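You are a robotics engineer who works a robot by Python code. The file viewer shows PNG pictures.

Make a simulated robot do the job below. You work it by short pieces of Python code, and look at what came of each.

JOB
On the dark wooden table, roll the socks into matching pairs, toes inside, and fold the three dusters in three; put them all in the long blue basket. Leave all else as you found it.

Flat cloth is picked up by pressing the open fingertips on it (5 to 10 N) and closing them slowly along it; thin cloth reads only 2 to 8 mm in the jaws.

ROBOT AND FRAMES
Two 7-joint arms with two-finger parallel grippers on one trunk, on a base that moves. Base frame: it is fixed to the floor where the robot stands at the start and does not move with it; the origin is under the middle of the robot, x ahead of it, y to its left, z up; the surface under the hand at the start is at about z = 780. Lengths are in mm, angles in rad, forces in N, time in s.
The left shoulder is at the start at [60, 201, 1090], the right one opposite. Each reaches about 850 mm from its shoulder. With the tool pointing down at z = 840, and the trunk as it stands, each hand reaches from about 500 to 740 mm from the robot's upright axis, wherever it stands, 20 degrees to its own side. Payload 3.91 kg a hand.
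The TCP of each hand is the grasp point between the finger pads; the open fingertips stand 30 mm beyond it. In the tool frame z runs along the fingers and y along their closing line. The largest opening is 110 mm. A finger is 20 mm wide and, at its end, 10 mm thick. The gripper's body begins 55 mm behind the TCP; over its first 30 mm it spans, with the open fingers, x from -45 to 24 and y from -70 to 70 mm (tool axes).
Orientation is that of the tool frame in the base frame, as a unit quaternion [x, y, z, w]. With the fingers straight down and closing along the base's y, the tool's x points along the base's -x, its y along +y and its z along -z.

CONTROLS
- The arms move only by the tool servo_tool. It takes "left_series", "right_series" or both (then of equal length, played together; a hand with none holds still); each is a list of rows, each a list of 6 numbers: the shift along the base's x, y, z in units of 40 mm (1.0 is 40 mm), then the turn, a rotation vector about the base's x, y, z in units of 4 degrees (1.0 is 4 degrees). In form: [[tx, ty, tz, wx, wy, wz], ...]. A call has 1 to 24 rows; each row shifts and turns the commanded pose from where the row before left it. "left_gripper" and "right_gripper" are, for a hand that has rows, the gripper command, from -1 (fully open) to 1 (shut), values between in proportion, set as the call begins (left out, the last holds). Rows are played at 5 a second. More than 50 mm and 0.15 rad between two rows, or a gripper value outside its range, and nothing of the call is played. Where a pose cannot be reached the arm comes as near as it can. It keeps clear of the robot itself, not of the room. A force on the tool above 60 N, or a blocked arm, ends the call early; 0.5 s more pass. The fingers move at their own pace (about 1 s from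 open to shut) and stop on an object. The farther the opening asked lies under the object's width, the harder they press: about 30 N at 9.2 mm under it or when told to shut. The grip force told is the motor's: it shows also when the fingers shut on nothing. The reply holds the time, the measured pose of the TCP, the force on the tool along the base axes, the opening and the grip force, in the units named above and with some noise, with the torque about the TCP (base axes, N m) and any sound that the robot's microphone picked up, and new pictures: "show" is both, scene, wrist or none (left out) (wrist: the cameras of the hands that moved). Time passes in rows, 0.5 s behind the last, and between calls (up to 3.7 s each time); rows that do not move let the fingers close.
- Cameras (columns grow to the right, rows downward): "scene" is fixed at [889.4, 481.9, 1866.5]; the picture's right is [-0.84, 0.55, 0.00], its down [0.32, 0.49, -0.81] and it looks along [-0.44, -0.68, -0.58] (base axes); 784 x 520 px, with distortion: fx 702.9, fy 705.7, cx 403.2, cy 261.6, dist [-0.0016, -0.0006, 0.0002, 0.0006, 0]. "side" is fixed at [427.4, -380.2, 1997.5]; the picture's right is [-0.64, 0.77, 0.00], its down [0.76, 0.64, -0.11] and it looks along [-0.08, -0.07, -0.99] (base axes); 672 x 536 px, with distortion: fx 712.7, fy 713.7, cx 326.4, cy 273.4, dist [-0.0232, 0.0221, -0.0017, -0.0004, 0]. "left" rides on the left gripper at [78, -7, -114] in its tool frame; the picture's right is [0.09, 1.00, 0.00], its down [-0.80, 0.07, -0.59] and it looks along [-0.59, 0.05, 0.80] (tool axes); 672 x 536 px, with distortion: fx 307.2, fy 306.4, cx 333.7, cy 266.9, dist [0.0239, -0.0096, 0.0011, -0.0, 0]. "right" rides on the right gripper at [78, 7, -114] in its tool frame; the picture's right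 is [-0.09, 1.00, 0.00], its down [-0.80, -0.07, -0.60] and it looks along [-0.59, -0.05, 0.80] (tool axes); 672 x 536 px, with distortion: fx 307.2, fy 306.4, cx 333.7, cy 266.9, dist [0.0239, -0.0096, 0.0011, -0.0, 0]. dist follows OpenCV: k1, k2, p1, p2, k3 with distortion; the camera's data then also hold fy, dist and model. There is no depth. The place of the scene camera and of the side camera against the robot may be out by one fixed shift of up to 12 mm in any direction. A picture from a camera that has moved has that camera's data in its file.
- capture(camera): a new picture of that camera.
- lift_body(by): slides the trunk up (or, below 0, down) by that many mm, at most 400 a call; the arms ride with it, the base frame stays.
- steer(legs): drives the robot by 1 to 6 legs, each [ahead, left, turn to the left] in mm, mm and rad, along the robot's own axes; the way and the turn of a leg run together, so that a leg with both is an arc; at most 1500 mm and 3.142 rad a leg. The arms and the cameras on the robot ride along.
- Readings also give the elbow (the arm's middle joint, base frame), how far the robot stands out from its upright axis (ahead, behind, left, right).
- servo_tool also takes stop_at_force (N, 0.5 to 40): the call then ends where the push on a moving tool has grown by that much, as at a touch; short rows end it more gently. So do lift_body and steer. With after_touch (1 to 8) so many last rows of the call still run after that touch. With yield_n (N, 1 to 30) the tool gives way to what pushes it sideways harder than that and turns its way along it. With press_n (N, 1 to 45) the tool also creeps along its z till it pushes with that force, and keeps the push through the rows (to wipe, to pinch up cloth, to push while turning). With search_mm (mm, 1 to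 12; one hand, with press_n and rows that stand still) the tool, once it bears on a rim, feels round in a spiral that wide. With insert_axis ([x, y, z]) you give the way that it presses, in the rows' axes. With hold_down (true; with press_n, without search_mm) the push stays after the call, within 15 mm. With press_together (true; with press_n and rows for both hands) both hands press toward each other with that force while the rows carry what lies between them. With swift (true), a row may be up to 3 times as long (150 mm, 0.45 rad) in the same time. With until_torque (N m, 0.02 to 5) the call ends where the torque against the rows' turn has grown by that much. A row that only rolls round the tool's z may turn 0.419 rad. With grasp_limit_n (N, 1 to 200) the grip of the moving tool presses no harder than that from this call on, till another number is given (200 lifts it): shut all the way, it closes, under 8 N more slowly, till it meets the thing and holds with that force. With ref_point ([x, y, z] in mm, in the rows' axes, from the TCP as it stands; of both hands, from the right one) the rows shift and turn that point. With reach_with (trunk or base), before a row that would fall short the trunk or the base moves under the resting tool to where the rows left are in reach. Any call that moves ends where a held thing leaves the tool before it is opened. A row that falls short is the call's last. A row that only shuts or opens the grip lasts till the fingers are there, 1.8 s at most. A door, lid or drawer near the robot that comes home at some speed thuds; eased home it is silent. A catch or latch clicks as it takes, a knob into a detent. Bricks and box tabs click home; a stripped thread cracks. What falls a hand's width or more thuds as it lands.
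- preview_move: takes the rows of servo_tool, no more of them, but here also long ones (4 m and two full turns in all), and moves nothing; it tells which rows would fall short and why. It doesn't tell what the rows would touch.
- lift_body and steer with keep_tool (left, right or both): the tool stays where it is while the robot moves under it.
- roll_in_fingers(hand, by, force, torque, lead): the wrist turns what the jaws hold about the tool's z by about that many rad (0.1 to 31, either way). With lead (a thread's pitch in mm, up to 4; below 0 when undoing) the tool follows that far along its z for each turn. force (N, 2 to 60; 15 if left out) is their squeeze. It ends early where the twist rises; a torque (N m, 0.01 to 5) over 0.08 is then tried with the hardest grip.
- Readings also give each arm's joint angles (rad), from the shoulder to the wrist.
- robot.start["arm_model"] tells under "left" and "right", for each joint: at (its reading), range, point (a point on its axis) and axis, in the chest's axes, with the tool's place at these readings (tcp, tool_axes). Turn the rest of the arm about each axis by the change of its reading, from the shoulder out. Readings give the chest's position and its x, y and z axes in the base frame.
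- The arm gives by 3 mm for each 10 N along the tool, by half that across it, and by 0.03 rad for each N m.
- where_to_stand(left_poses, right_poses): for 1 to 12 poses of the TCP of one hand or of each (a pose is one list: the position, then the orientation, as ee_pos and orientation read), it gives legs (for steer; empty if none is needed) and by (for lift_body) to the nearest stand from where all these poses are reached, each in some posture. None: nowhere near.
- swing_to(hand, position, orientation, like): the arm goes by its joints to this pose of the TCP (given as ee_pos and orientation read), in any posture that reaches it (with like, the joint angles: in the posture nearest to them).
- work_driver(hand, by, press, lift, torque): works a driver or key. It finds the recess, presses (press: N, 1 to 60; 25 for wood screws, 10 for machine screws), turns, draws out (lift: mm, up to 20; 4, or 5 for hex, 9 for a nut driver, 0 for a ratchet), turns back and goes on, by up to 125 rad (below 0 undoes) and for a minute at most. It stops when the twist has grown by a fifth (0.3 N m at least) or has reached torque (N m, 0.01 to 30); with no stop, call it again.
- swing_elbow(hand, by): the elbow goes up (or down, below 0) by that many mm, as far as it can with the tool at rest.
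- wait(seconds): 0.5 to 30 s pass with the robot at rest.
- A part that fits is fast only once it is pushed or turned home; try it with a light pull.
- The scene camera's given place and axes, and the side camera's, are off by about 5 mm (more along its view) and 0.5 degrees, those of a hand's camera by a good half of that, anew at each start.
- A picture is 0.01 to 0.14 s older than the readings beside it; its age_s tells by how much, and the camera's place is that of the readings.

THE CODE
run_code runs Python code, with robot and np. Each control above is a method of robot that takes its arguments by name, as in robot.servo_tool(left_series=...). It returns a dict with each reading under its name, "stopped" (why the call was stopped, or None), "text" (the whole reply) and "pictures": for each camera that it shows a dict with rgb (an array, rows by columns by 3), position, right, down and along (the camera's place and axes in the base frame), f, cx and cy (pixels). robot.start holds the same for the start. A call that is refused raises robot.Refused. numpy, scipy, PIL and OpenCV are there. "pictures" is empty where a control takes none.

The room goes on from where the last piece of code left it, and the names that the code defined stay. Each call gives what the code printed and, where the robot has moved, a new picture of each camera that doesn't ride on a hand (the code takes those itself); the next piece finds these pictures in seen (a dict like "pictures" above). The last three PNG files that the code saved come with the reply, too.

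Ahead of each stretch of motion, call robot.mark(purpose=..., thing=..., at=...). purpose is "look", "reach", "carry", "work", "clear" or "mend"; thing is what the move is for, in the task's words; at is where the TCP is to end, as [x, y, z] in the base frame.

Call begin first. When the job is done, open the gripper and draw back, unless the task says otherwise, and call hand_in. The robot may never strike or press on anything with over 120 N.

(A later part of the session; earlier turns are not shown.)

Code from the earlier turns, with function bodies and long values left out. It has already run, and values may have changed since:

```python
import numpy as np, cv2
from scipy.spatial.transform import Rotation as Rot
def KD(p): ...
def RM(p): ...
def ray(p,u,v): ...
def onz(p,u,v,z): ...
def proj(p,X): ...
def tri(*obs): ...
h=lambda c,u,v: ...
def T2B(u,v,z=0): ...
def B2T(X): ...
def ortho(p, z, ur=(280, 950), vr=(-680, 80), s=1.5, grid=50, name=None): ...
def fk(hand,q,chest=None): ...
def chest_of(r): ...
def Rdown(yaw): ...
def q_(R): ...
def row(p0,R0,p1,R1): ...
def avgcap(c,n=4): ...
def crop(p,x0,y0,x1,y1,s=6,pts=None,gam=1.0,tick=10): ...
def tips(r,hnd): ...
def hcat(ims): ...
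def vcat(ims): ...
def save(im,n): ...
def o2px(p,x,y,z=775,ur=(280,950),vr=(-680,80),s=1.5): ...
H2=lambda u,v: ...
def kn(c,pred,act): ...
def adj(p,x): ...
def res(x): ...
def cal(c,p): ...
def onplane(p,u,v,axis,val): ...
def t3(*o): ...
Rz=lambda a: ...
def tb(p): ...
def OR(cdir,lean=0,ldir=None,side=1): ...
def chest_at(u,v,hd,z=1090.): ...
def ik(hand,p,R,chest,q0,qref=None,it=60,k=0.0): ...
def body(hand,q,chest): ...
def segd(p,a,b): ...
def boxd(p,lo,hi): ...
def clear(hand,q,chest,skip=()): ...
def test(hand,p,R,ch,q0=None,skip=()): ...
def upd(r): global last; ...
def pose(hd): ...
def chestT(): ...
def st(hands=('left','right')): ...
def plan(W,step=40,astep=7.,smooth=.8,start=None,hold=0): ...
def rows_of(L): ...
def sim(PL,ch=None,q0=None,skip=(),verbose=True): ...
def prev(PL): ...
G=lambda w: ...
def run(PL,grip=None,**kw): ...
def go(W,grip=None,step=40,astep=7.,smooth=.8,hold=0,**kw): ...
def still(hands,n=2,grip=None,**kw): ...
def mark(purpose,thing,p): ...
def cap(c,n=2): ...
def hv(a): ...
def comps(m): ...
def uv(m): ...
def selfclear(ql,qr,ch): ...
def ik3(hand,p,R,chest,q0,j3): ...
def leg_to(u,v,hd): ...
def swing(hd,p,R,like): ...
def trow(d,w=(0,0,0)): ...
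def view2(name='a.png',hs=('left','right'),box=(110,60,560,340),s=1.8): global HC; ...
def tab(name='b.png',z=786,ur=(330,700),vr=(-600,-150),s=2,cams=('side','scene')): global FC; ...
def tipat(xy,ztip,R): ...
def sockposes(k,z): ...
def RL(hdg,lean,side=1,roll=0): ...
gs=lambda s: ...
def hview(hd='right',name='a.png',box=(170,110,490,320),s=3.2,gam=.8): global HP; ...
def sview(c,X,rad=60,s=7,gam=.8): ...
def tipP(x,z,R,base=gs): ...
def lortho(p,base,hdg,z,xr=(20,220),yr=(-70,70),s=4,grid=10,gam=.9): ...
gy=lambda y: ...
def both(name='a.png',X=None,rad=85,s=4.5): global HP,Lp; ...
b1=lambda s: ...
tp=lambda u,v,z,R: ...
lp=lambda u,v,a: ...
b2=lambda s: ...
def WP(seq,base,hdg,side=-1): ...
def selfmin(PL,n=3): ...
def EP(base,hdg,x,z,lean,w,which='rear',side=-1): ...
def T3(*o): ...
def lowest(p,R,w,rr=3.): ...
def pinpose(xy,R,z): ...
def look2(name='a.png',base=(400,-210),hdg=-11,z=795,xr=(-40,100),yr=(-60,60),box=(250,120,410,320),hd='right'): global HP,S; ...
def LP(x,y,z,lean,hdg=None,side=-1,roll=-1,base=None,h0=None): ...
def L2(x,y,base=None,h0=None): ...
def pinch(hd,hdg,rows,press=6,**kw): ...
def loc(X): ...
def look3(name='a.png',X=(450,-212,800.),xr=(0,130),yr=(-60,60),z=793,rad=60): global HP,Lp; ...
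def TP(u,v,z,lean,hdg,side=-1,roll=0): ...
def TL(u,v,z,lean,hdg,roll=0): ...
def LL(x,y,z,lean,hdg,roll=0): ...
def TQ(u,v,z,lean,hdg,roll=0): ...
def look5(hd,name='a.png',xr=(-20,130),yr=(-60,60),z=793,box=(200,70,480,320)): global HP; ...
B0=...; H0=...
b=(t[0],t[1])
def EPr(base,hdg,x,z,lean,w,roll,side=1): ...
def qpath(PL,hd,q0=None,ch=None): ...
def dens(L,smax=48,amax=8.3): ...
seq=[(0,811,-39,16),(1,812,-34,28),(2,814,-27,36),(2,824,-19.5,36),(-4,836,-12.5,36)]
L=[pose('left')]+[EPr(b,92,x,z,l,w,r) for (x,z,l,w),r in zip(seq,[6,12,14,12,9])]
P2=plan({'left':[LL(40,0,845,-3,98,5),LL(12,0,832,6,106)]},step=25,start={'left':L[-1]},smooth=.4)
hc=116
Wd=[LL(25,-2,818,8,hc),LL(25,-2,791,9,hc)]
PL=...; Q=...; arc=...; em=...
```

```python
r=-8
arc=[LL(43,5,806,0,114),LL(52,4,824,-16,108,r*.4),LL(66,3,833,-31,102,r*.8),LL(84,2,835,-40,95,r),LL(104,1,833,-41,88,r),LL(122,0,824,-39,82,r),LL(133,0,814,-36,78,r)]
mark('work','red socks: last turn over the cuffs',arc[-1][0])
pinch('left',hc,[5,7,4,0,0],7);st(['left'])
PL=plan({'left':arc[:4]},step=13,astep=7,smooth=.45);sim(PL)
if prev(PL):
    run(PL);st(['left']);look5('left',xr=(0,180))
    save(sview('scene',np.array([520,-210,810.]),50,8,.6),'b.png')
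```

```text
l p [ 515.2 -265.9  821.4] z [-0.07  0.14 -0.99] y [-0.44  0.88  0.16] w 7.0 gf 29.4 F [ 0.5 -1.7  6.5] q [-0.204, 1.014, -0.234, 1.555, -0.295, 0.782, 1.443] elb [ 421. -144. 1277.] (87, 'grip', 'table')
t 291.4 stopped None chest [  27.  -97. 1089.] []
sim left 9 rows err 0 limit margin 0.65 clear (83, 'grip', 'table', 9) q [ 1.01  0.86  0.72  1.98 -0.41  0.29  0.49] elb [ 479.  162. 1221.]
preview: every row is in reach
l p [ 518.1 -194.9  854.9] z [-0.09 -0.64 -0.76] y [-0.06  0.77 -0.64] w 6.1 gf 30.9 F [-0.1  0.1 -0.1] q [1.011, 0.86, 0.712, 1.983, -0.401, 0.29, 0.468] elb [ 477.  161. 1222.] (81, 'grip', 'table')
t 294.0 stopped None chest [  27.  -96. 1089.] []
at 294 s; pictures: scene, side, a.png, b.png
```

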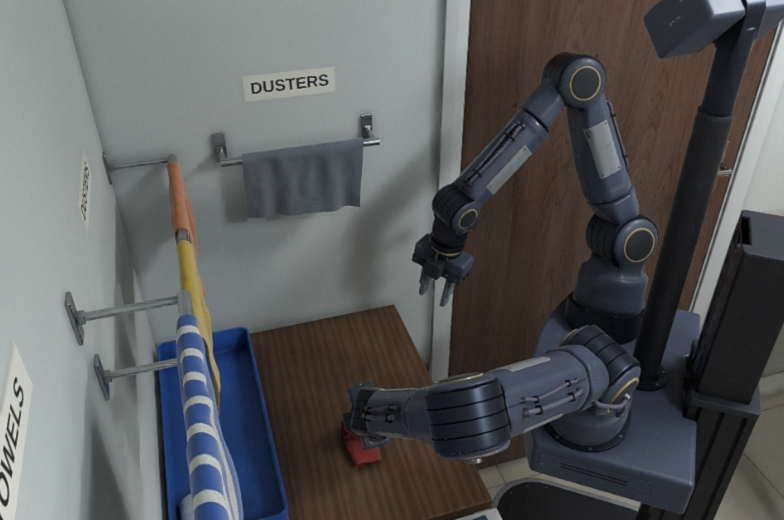

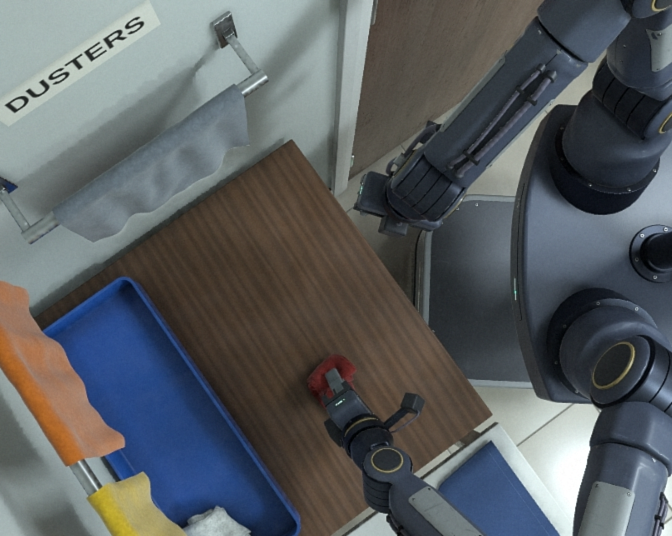

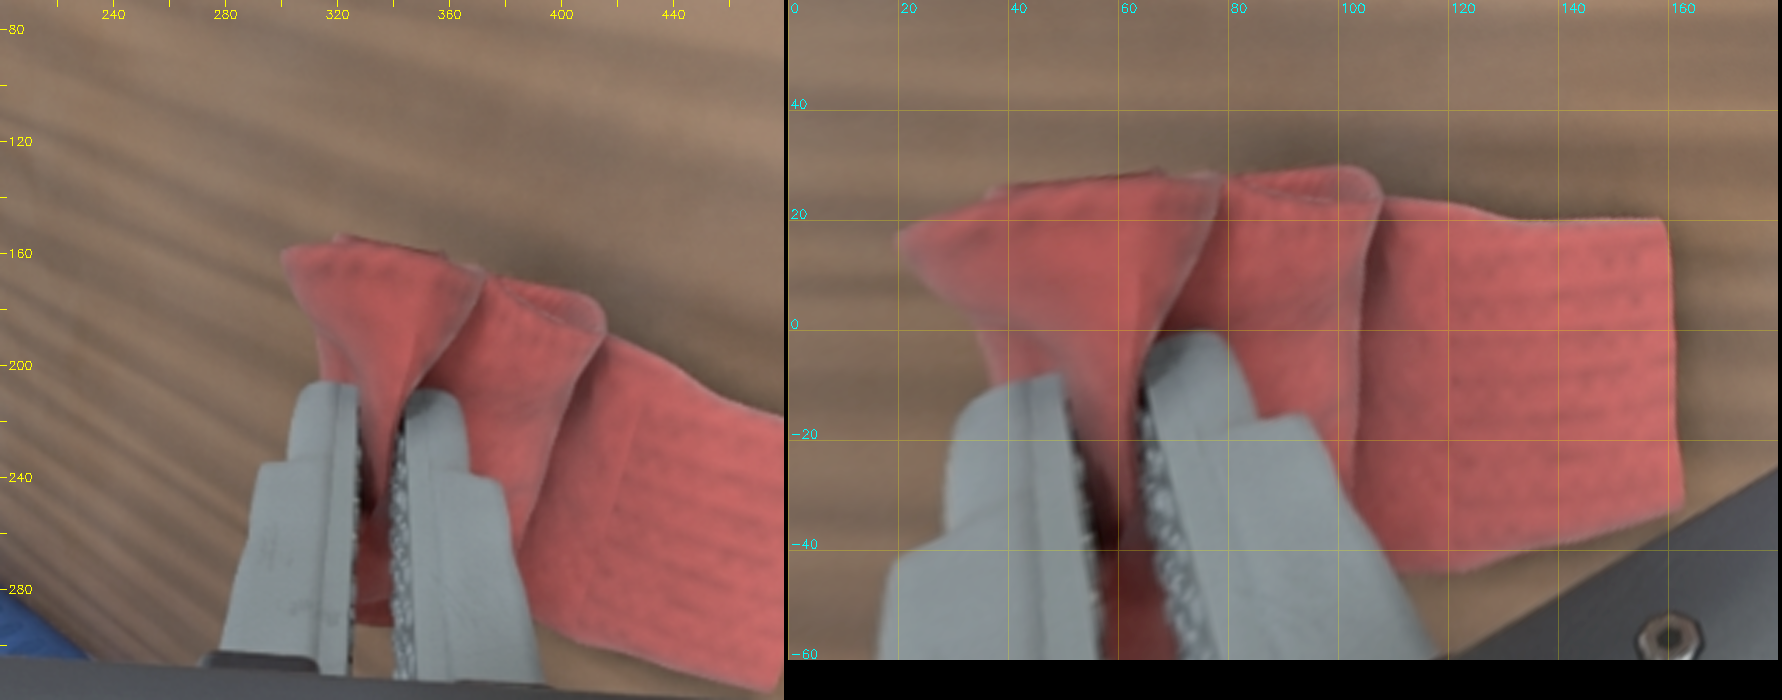

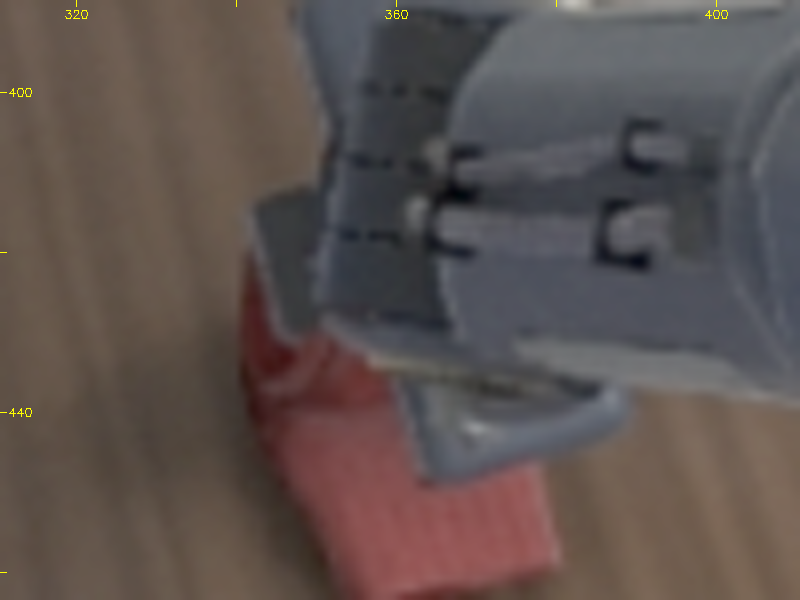

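```python
W=[LL(103,0,833,-41,89,r),LL(121,-3,826,-39,83,r),LL(134,-6,816,-36,78,r)]
PL=plan({'left':W},step=12,astep=7,smooth=.45);sim(PL)
run(PL);st(['left']);look5('left',xr=(20,190))
S=cap('side',3);save(hcat([lortho(S,B0,H0,800,(20,190),(-60,60),5),sview('scene',np.array([520,-180,810.]),50,8,.6)]),'b.png')
```

```text
sim left 6 rows err 0 limit margin 0.67 clear (71, 'grip', 'table', 6) q [ 1.1   0.93  0.78  1.82 -0.48  0.66  0.23] elb [ 479.  183. 1197.]
l p [ 531.1 -151.   840. ] z [-0.26 -0.54 -0.8 ] y [ 0.16  0.79 -0.59] w 6.1 gf 29.4 F [-0.1 -0.   0. ] q [1.107, 0.934, 0.791, 1.817, -0.496, 0.667, 0.246] elb [ 476.  183. 1195.] (71, 'grip', 'table')
t 296.4 stopped None chest [  28.  -96. 1089.] []
at 296 s; pictures: scene, side, a.png, b.png
```

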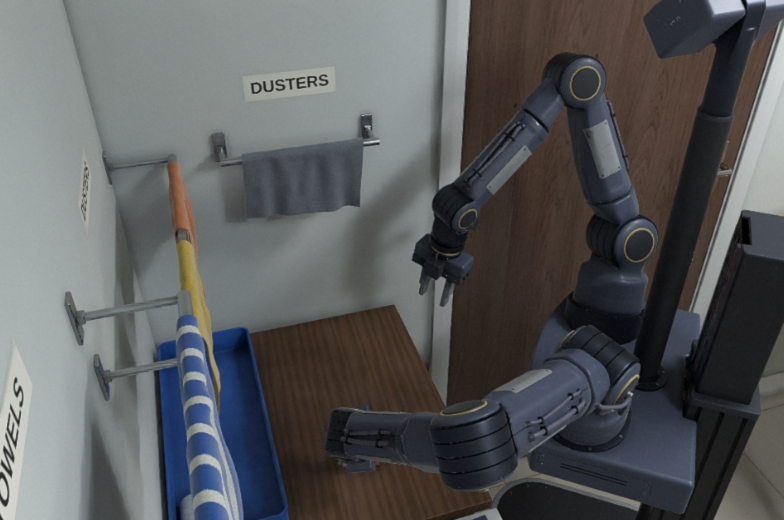

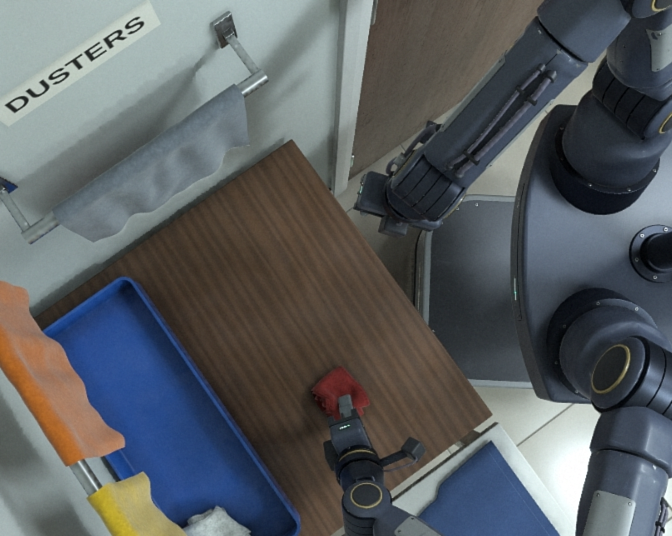

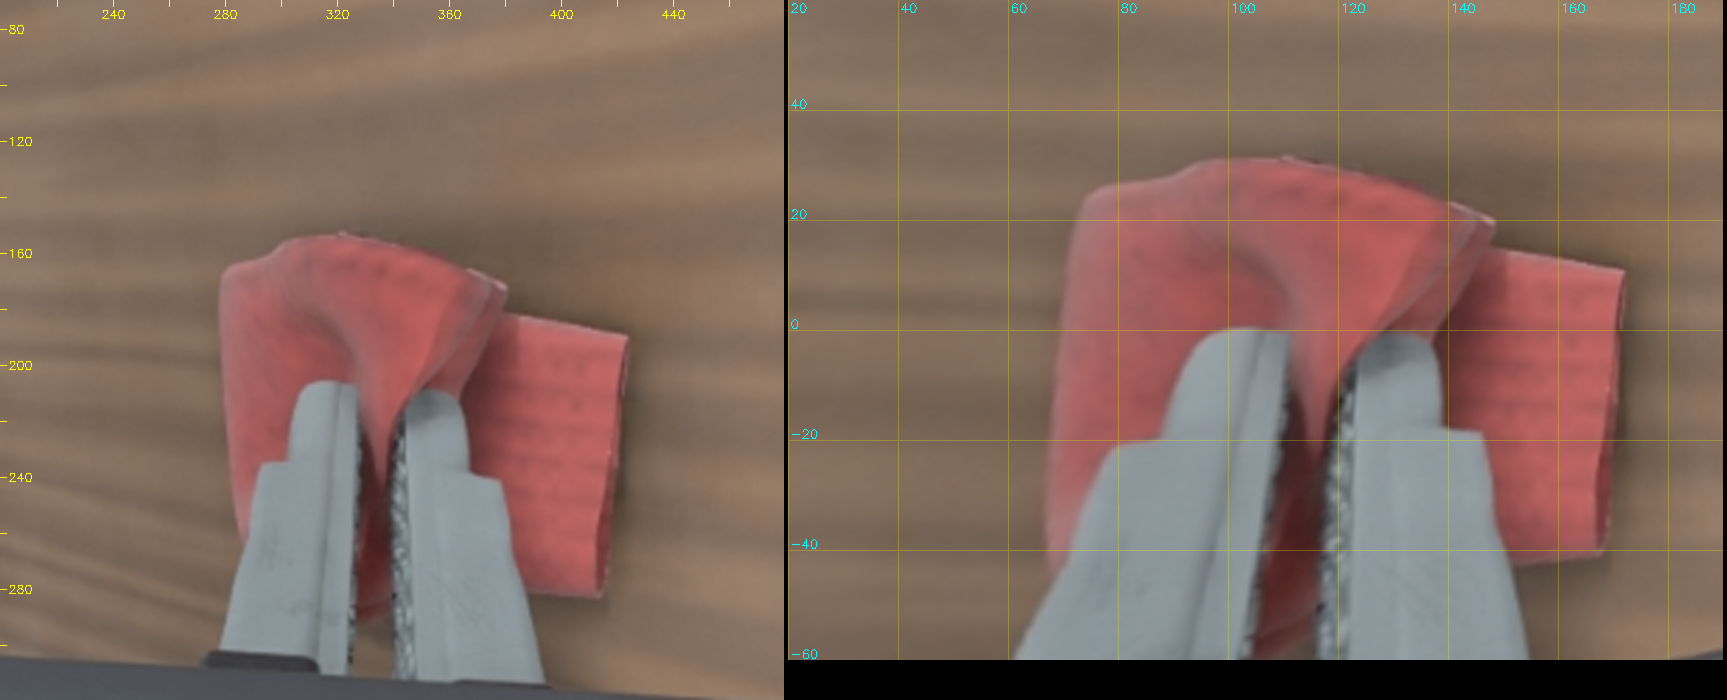

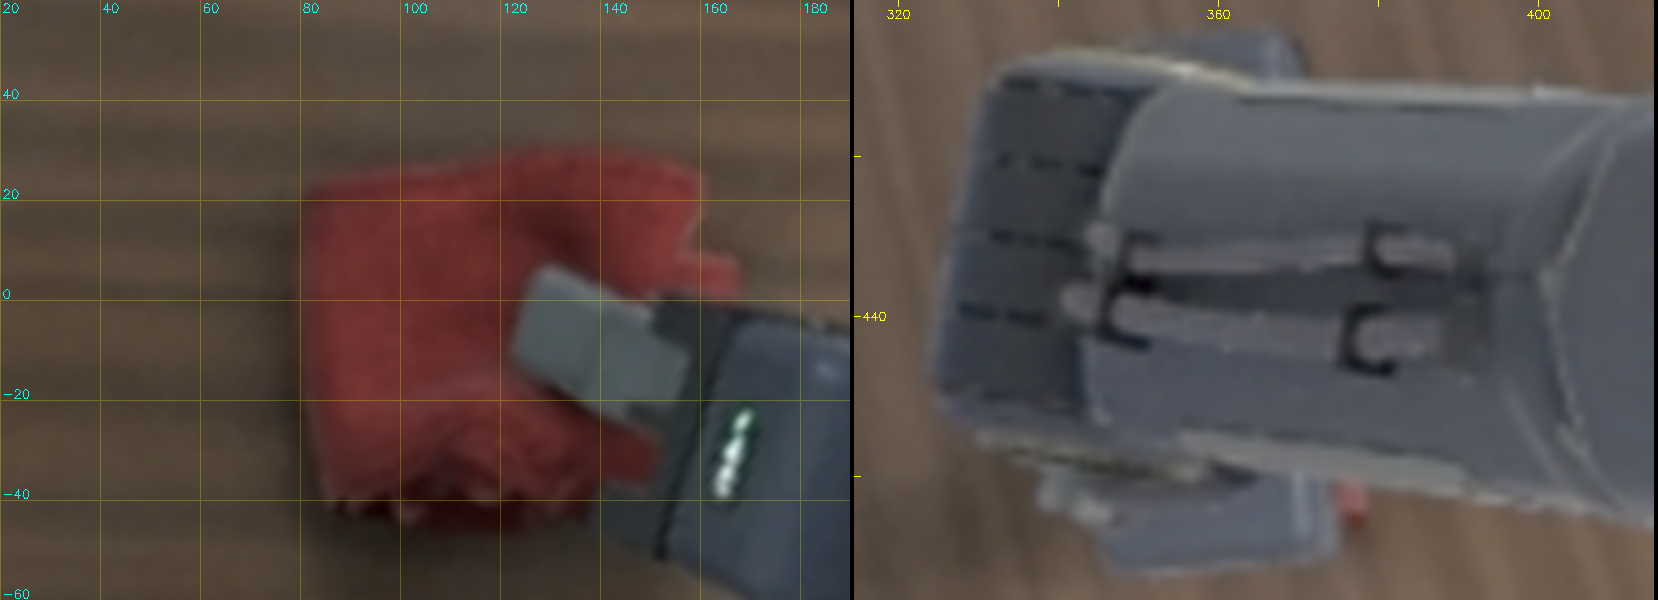

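```python
p,R=pose('left');t=p+30*R[:,2];b=(t[0],t[1])
seq=[(0,817,-31,16),(1,817,-25,30),(2,819,-19,42),(1,830,-15,48),(-4,843,-13,52)]
L=[pose('left')]+[EPr(b,h_,x,z,l,w,r_) for (x,z,l,w),r_,h_ in zip(seq,[-7,-6,-4,-2,0],[78,78,79,81,82])]
PL={'left':dens(L)};sim(PL)
mark('clear','red sock roll: let go after the last turn',L[-1][0])
run(PL,{'left':54});st(['left']);look5('left',xr=(40,210))
S=cap('side',3);save(hcat([lortho(S,B0,H0,800,(40,210),(-60,60),5),sview('scene',np.array([520,-180,810.]),50,8,.6)]),'b.png')
```

```text
sim left 5 rows err 0 limit margin 0.67 clear (71, 'grip', 'table', 0) q [ 0.65  0.63  0.41  1.98 -0.74  0.52  0.82] elb [ 452.   91. 1304.]
l p [ 527.5 -139.   866.5] z [-0.03 -0.23 -0.97] y [ 0.14  0.96 -0.23] w 53.9 gf 0.0 F [-0.2  0.1 -0.1] q [0.649, 0.623, 0.4, 1.988, -0.728, 0.513, 0.799] elb [ 448.   90. 1307.] (128, 'grip', 'table')
t 298.0 stopped None chest [  27.  -96. 1089.] []
at 298 s; pictures: scene, side, a.png, b.png
```

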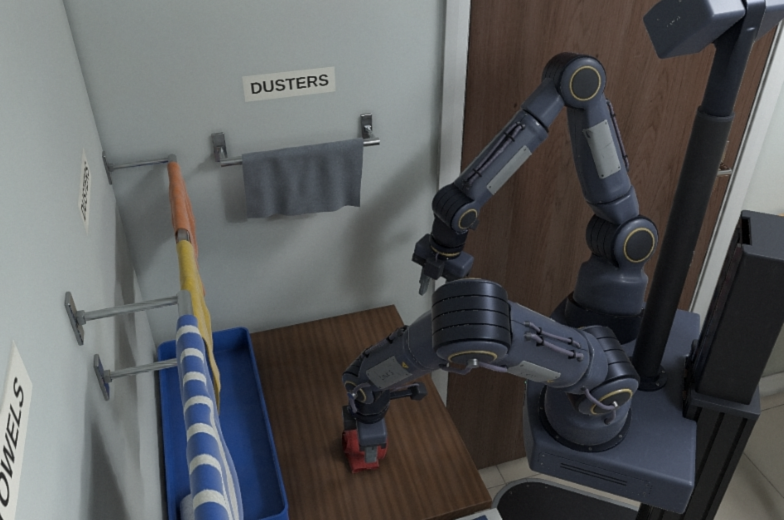

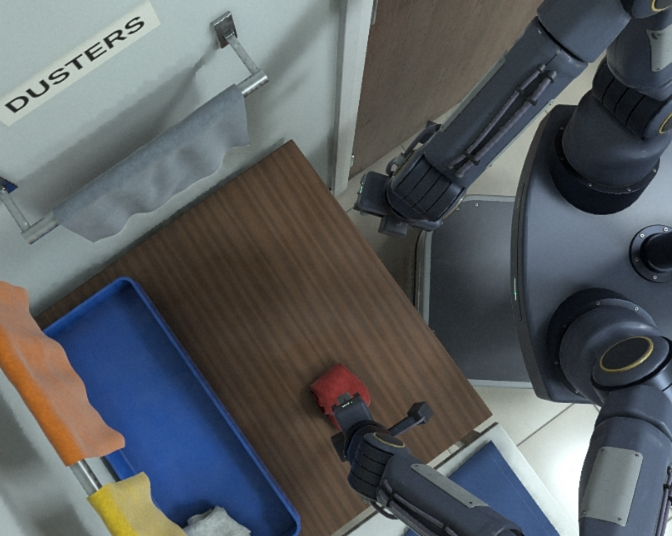

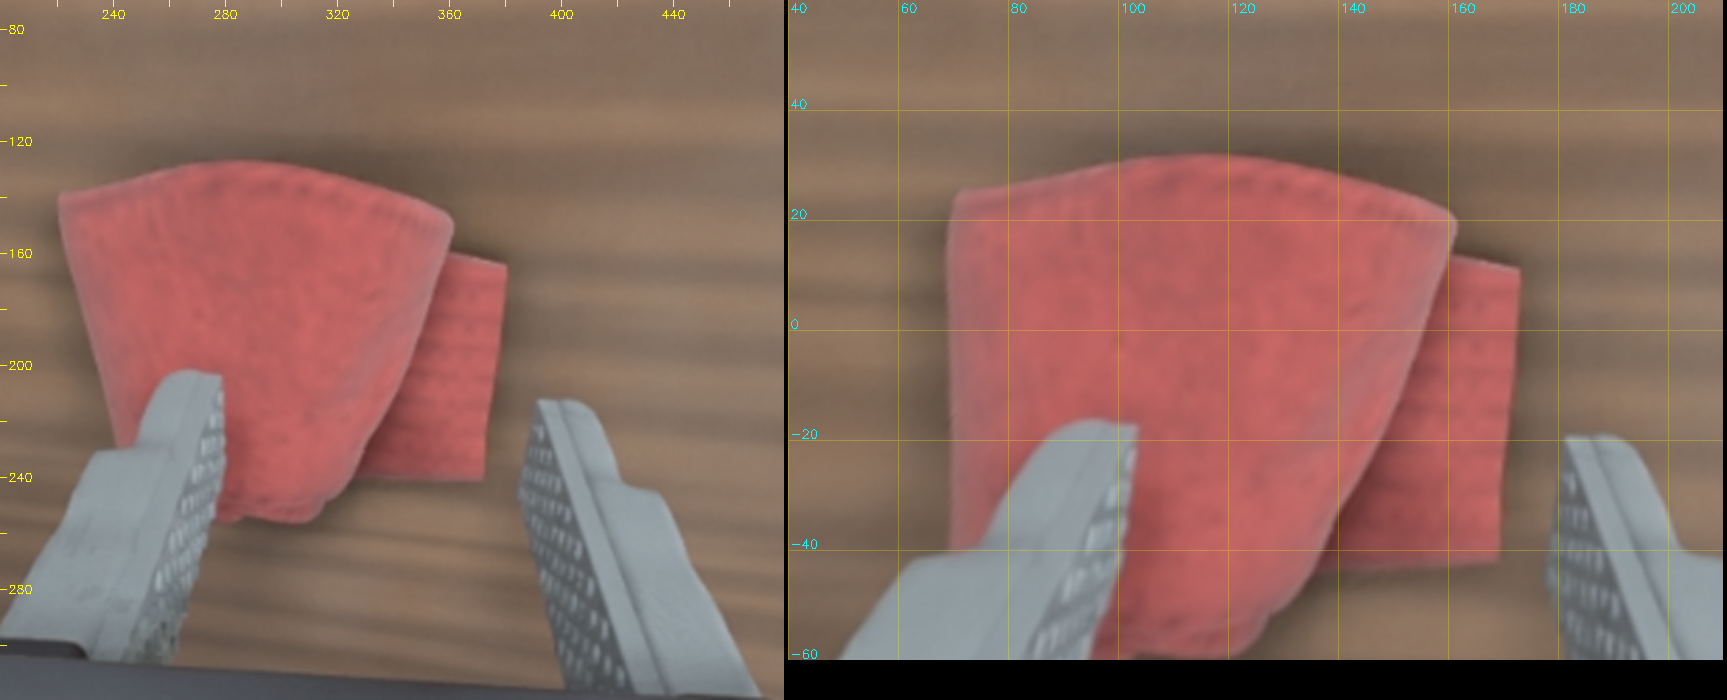

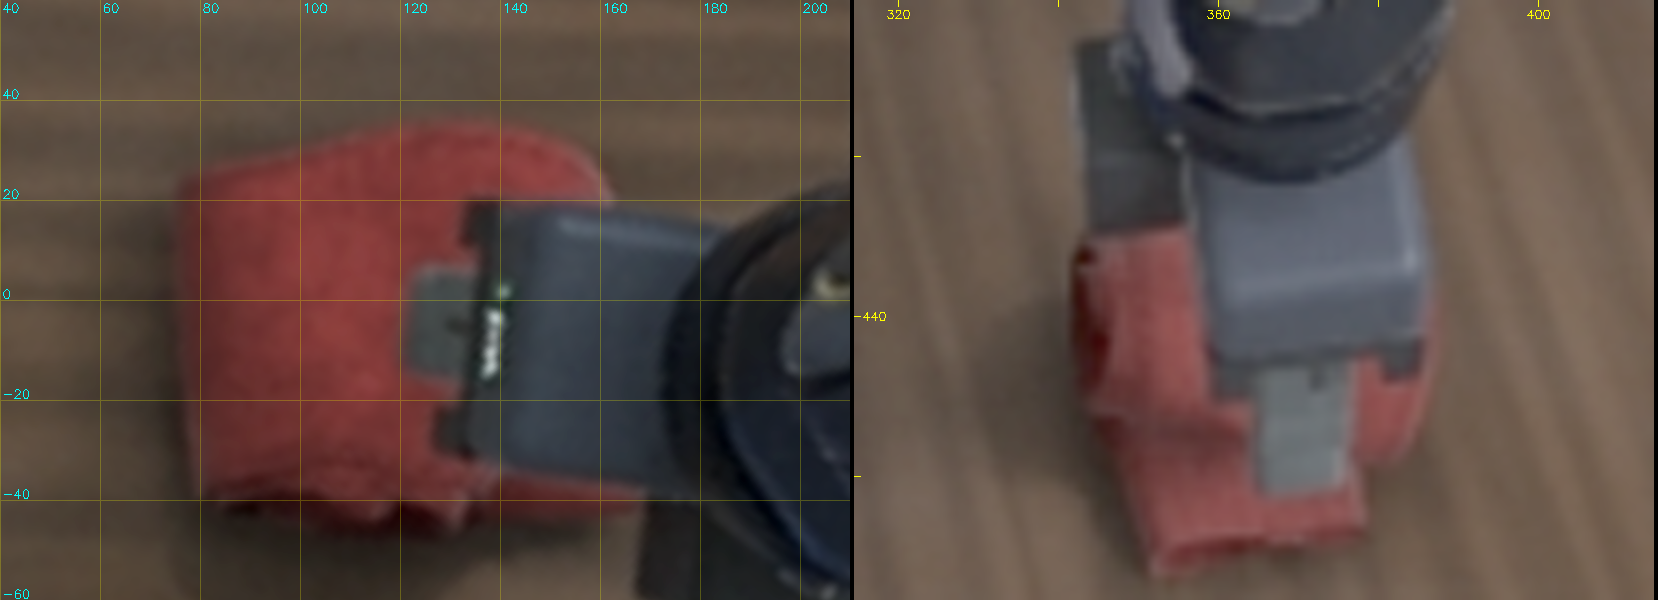

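```python
hc=84
Wd=[LL(150,-9,820,-15,hc),LL(150,-9,794,-16,hc)]
mark('reach','red sock roll: cuff end',Wd[-1][0])
go({'left':Wd},step=[14,14],smooth=.4)
still(['left'],5,press_n=7);st(['left']);look5('left','b.png',xr=(40,210))
p,R=pose('left');print(lowest(p,R,54))
```

```text
l p [ 527.  -143.4  818.9] z [-0.03 -0.27 -0.96] y [ 0.1   0.96 -0.27] w 53.9 gf 0.1 F [0.6 1.7 5.8] q [0.649, 0.754, 0.326, 1.969, -0.817, 0.37, 0.869] elb [ 476.   81. 1274.] (77, 'grip', 'table')
t 300.7 stopped None chest [  27.  -96. 1090.] []
[ 536.5516788  -118.83525608  780.71039051]
at 301 s; pictures: scene, side, b.png
```

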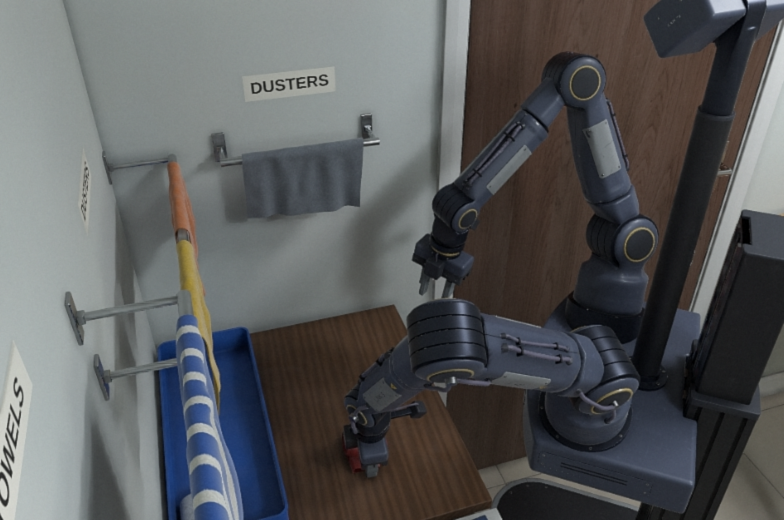

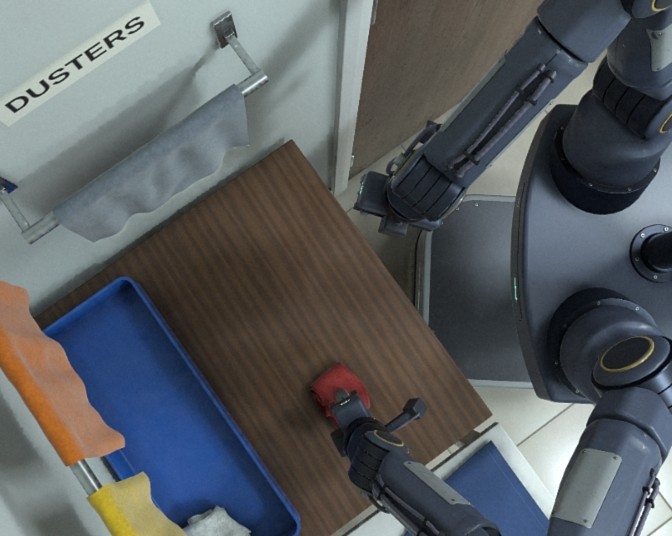

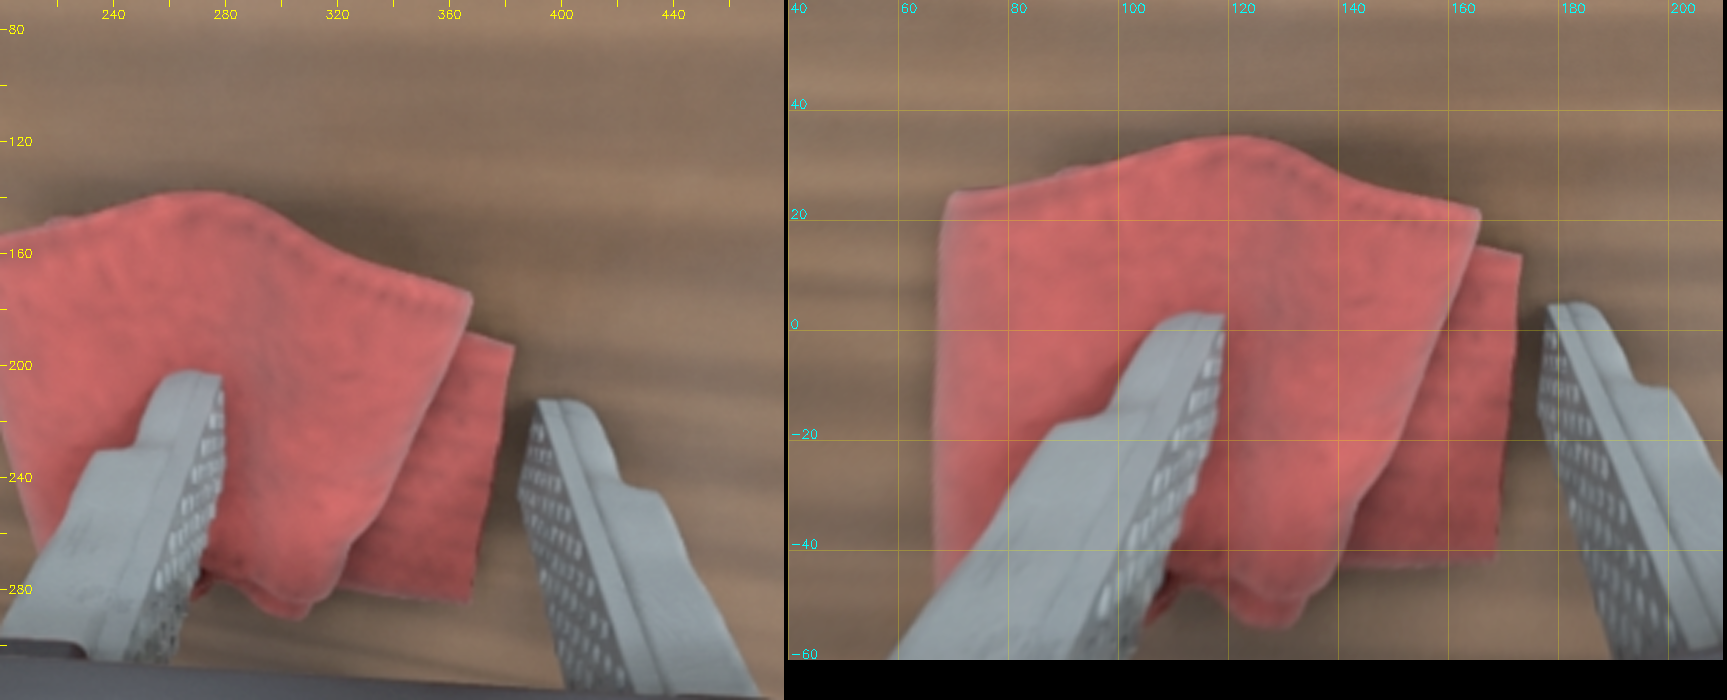

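```python
mark('carry','red sock roll to the blue basket',TL(820,-207,805,-20,180)[0])
pinch('left',hc,[-5,-8,-7,-2,0,0],7);st(['left'])
HP=cap('left',3);a=crop(HP,220,90,440,320,3.2,gam=.75,tick=20)
go({'left':[LL(126,-9,825,-18,hc),LL(126,-14,870,-22,hc+12)]},step=24,smooth=.5);st(['left'])
HP=cap('left',3)
save(hcat([a,crop(HP,220,70,440,300,3.2,gam=.75,tick=20),sview('scene',np.array([530,-175,840.]),50,5,.6)]),'a.png')
```

```text
l p [ 525.4 -165.4  822. ] z [-0.03 -0.27 -0.96] y [ 0.1   0.96 -0.27] w 8.2 gf 29.3 F [-0.1  1.6  6. ] q [0.578, 0.768, 0.312, 1.95, -0.81, 0.374, 0.92] elb [ 478.   64. 1275.] (80, 'grip', 'table')
t 302.6 stopped None chest [  27.  -96. 1090.] []
l p [ 530.8 -162.8  895.4] z [ 0.04 -0.37 -0.93] y [-0.09  0.92 -0.37] w 8.0 gf 29.7 F [-0.2  0.3 -0.1] q [0.688, 0.56, 0.456, 2.03, -0.607, 0.387, 0.934] elb [ 434.  101. 1320.] (147, 'grip', 'table')
t 304.1 stopped None chest [  27.  -96. 1090.] []
at 305 s; pictures: scene, side, a.png
```

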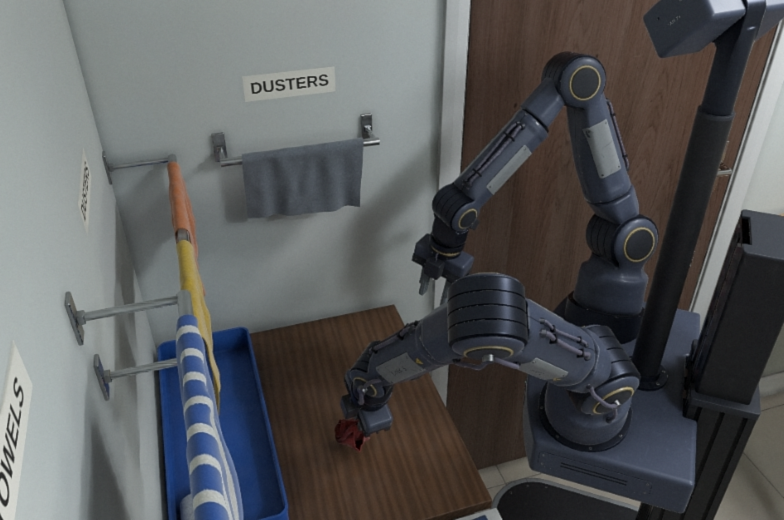

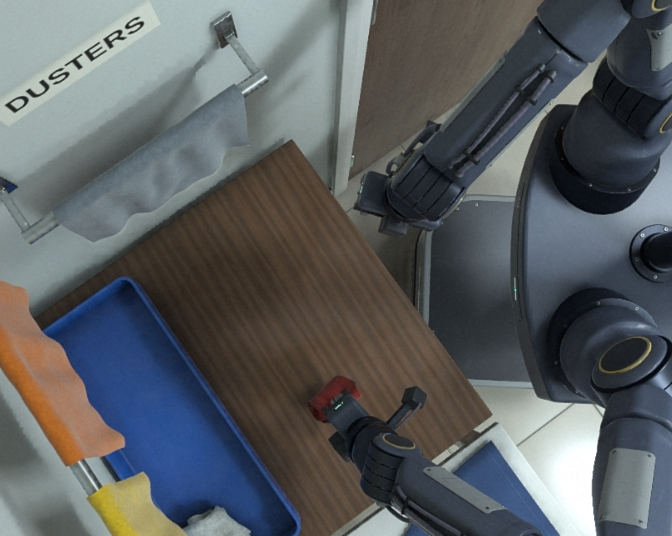

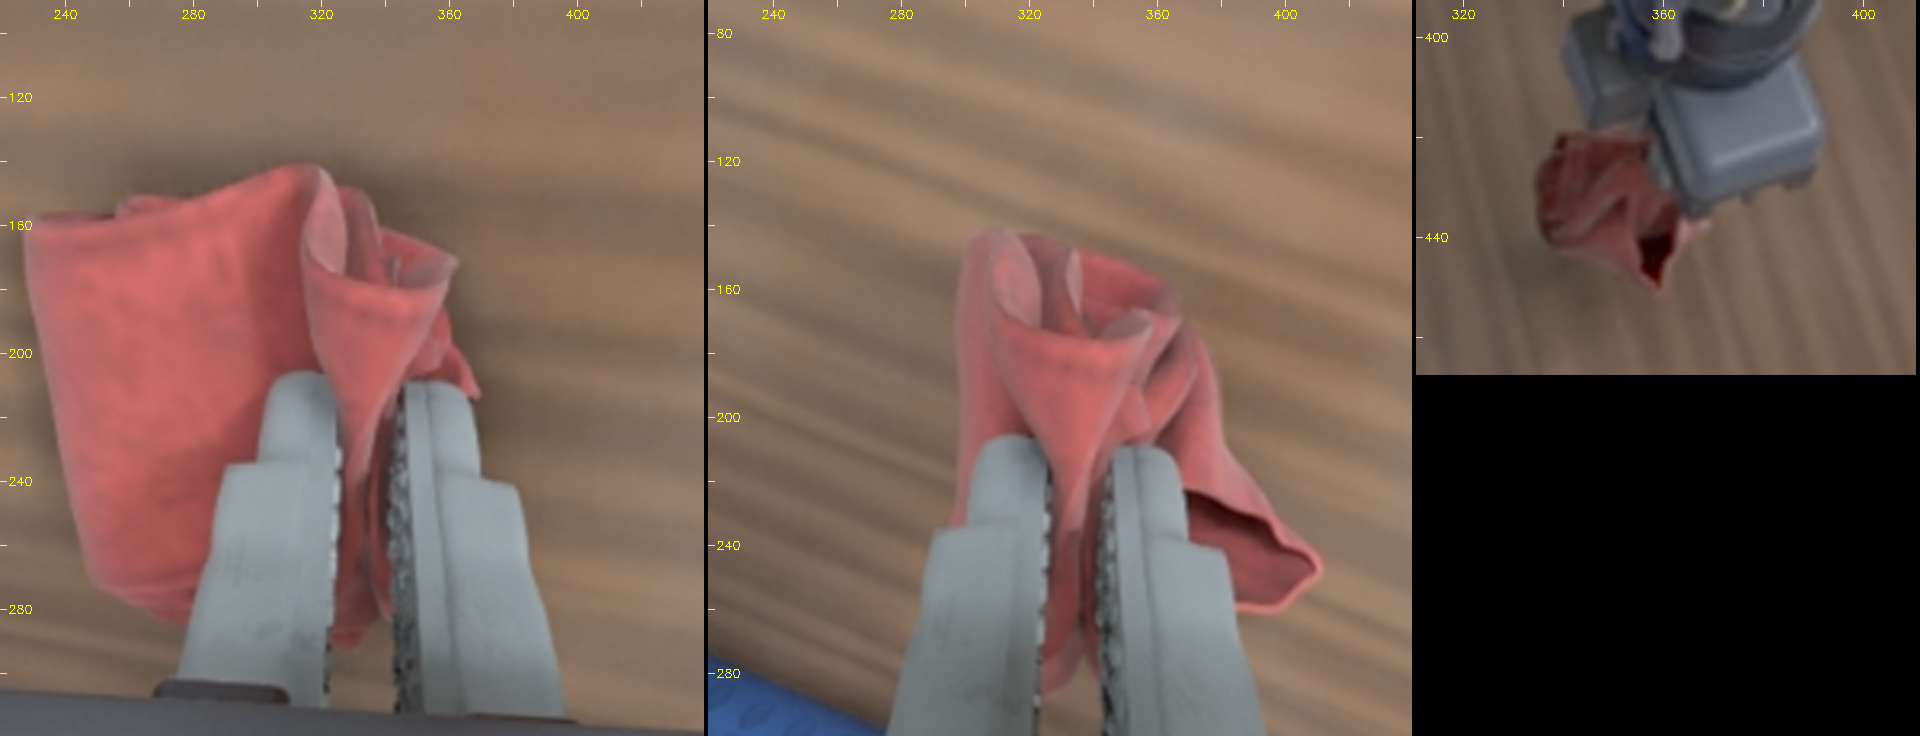

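```python
W1=[TL(590,-185,912,-28,135),TL(690,-203,928,-38,175),TL(790,-204,892,-37,180),TL(845,-204,848,-35,180)]
W2=[TL(834,-204,826,-29,180),TL(819,-204,804,-19,180)]
PL=plan({'left':W1+W2},step=30,astep=8);o=sim(PL);print(selfmin(PL));Q,em=qpath(PL,'left');print(Q[::2,4].round(2),Q[::2,5].round(2))
PL=plan({'left':W1},step=[36,36,32,22],astep=8)
if prev(PL):
    run(PL);st(['left']);B0=(800,-204);H0=0
    look5('left',xr=(-70,90),yr=(-70,70),z=790,box=(220,60,500,330))
```

```text
sim left 20 rows err 0 limit margin 0.61 clear (30, 'grip', 'basket', 20) q [ 0.15  1.21 -0.37  0.84 -0.18  0.73  2.09] elb [ 496. -101. 1188.]
(120, 'elbow', 'wristj')
[-0.61 -0.6  -0.6  -0.62 -0.56 -0.39 -0.29 -0.28 -0.26 -0.23 -0.18] [0.39 0.32 0.22 0.13 0.05 0.06 0.14 0.24 0.33 0.52 0.73]
preview: every row is in reach
l p [ 827.2 -204.   872. ] z [ 0.58  0.   -0.81] y [-0.81 -0.   -0.58] w 7.8 gf 29.8 F [-0.3  0.3  0. ] q [-0.023, 1.143, -0.609, 1.065, -0.215, 0.377, 2.253] elb [ 464. -132. 1225.] (35, 'wristj', 'yellow')
t 309.3 stopped None chest [  28.  -97. 1090.] []
at 310 s; pictures: scene, side, a.png
```

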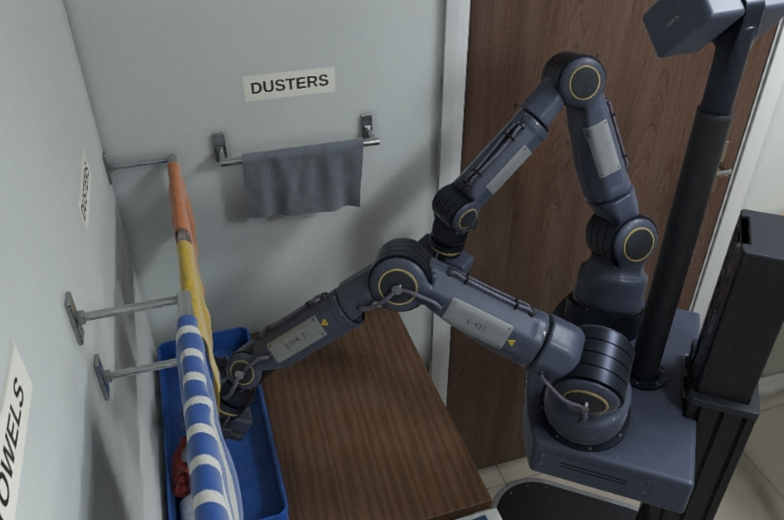

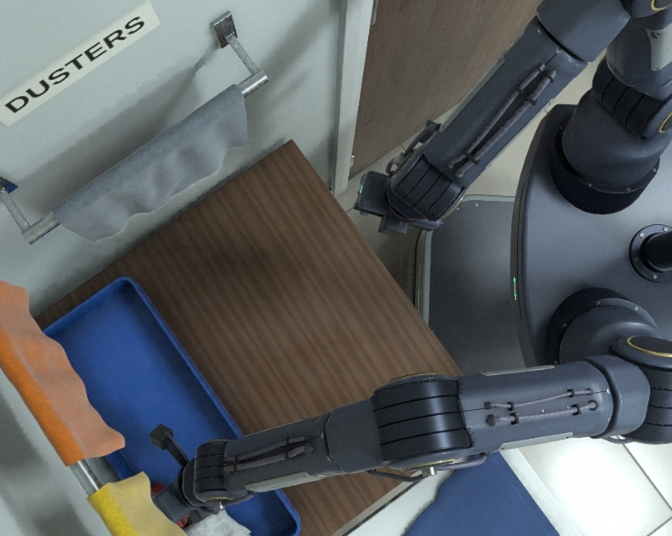

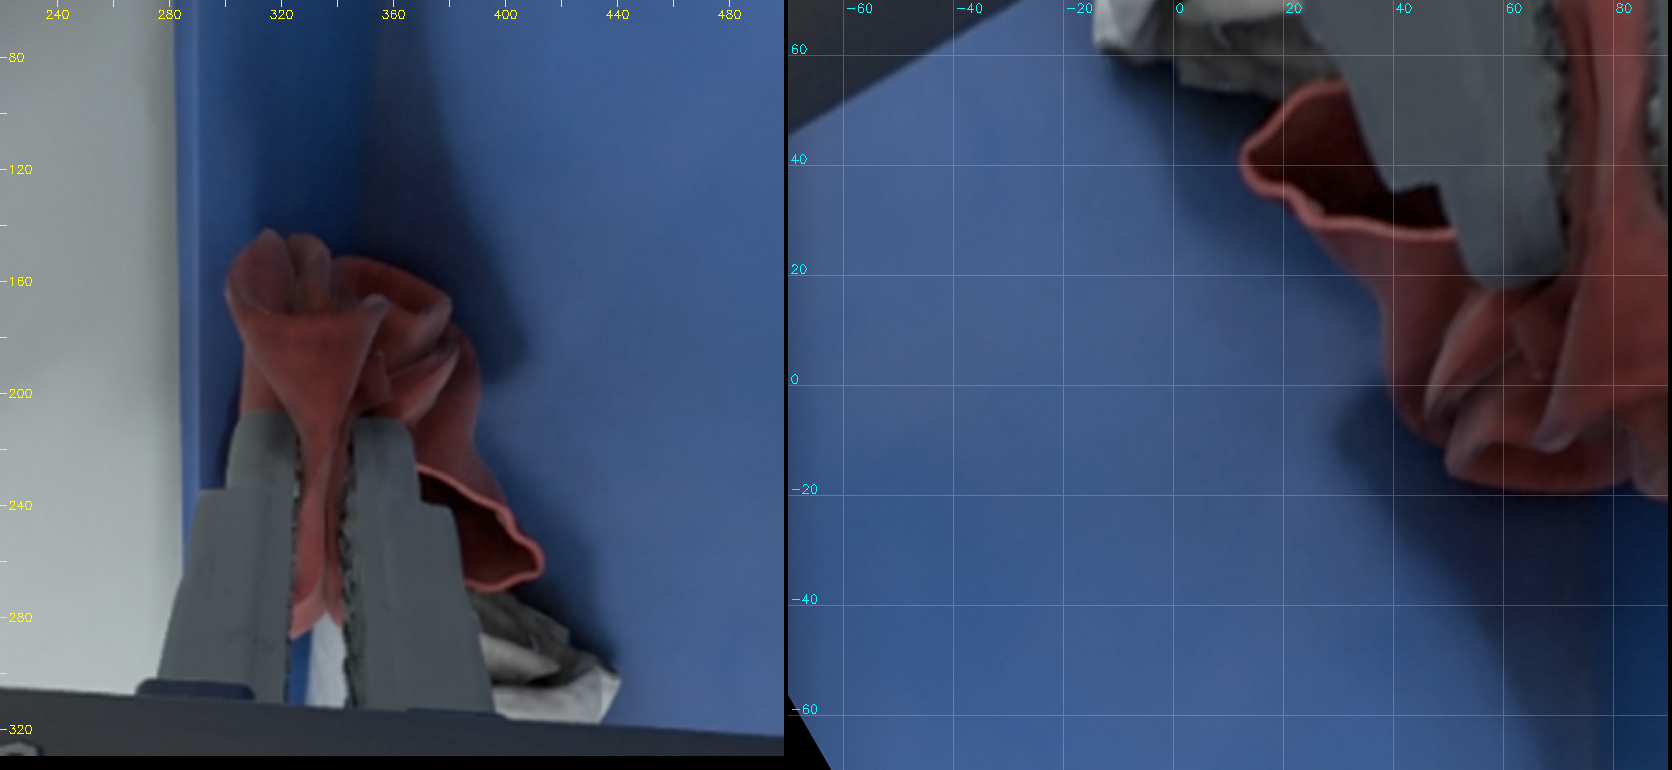

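```python
W2=[TL(836,-206,828,-30,180),TL(819,-206,805,-20,180)]
go({'left':W2},step=13,astep=7,smooth=.45);st(['left'])
look5('left',xr=(-70,90),yr=(-70,70),z=795,box=(200,60,480,330))
```

```text
l p [ 809.2 -204.8  833.4] z [ 0.34 -0.   -0.94] y [-0.94 -0.   -0.34] w 7.8 gf 30.0 F [-0.  -0.2  0.5] q [0.124, 1.197, -0.414, 0.866, -0.14, 0.698, 2.077] elb [ 491. -106. 1193.] (31, 'grip', 'basket')
t 312.4 stopped None chest [  28.  -97. 1090.] []
at 313 s; pictures: scene, side, a.png
```

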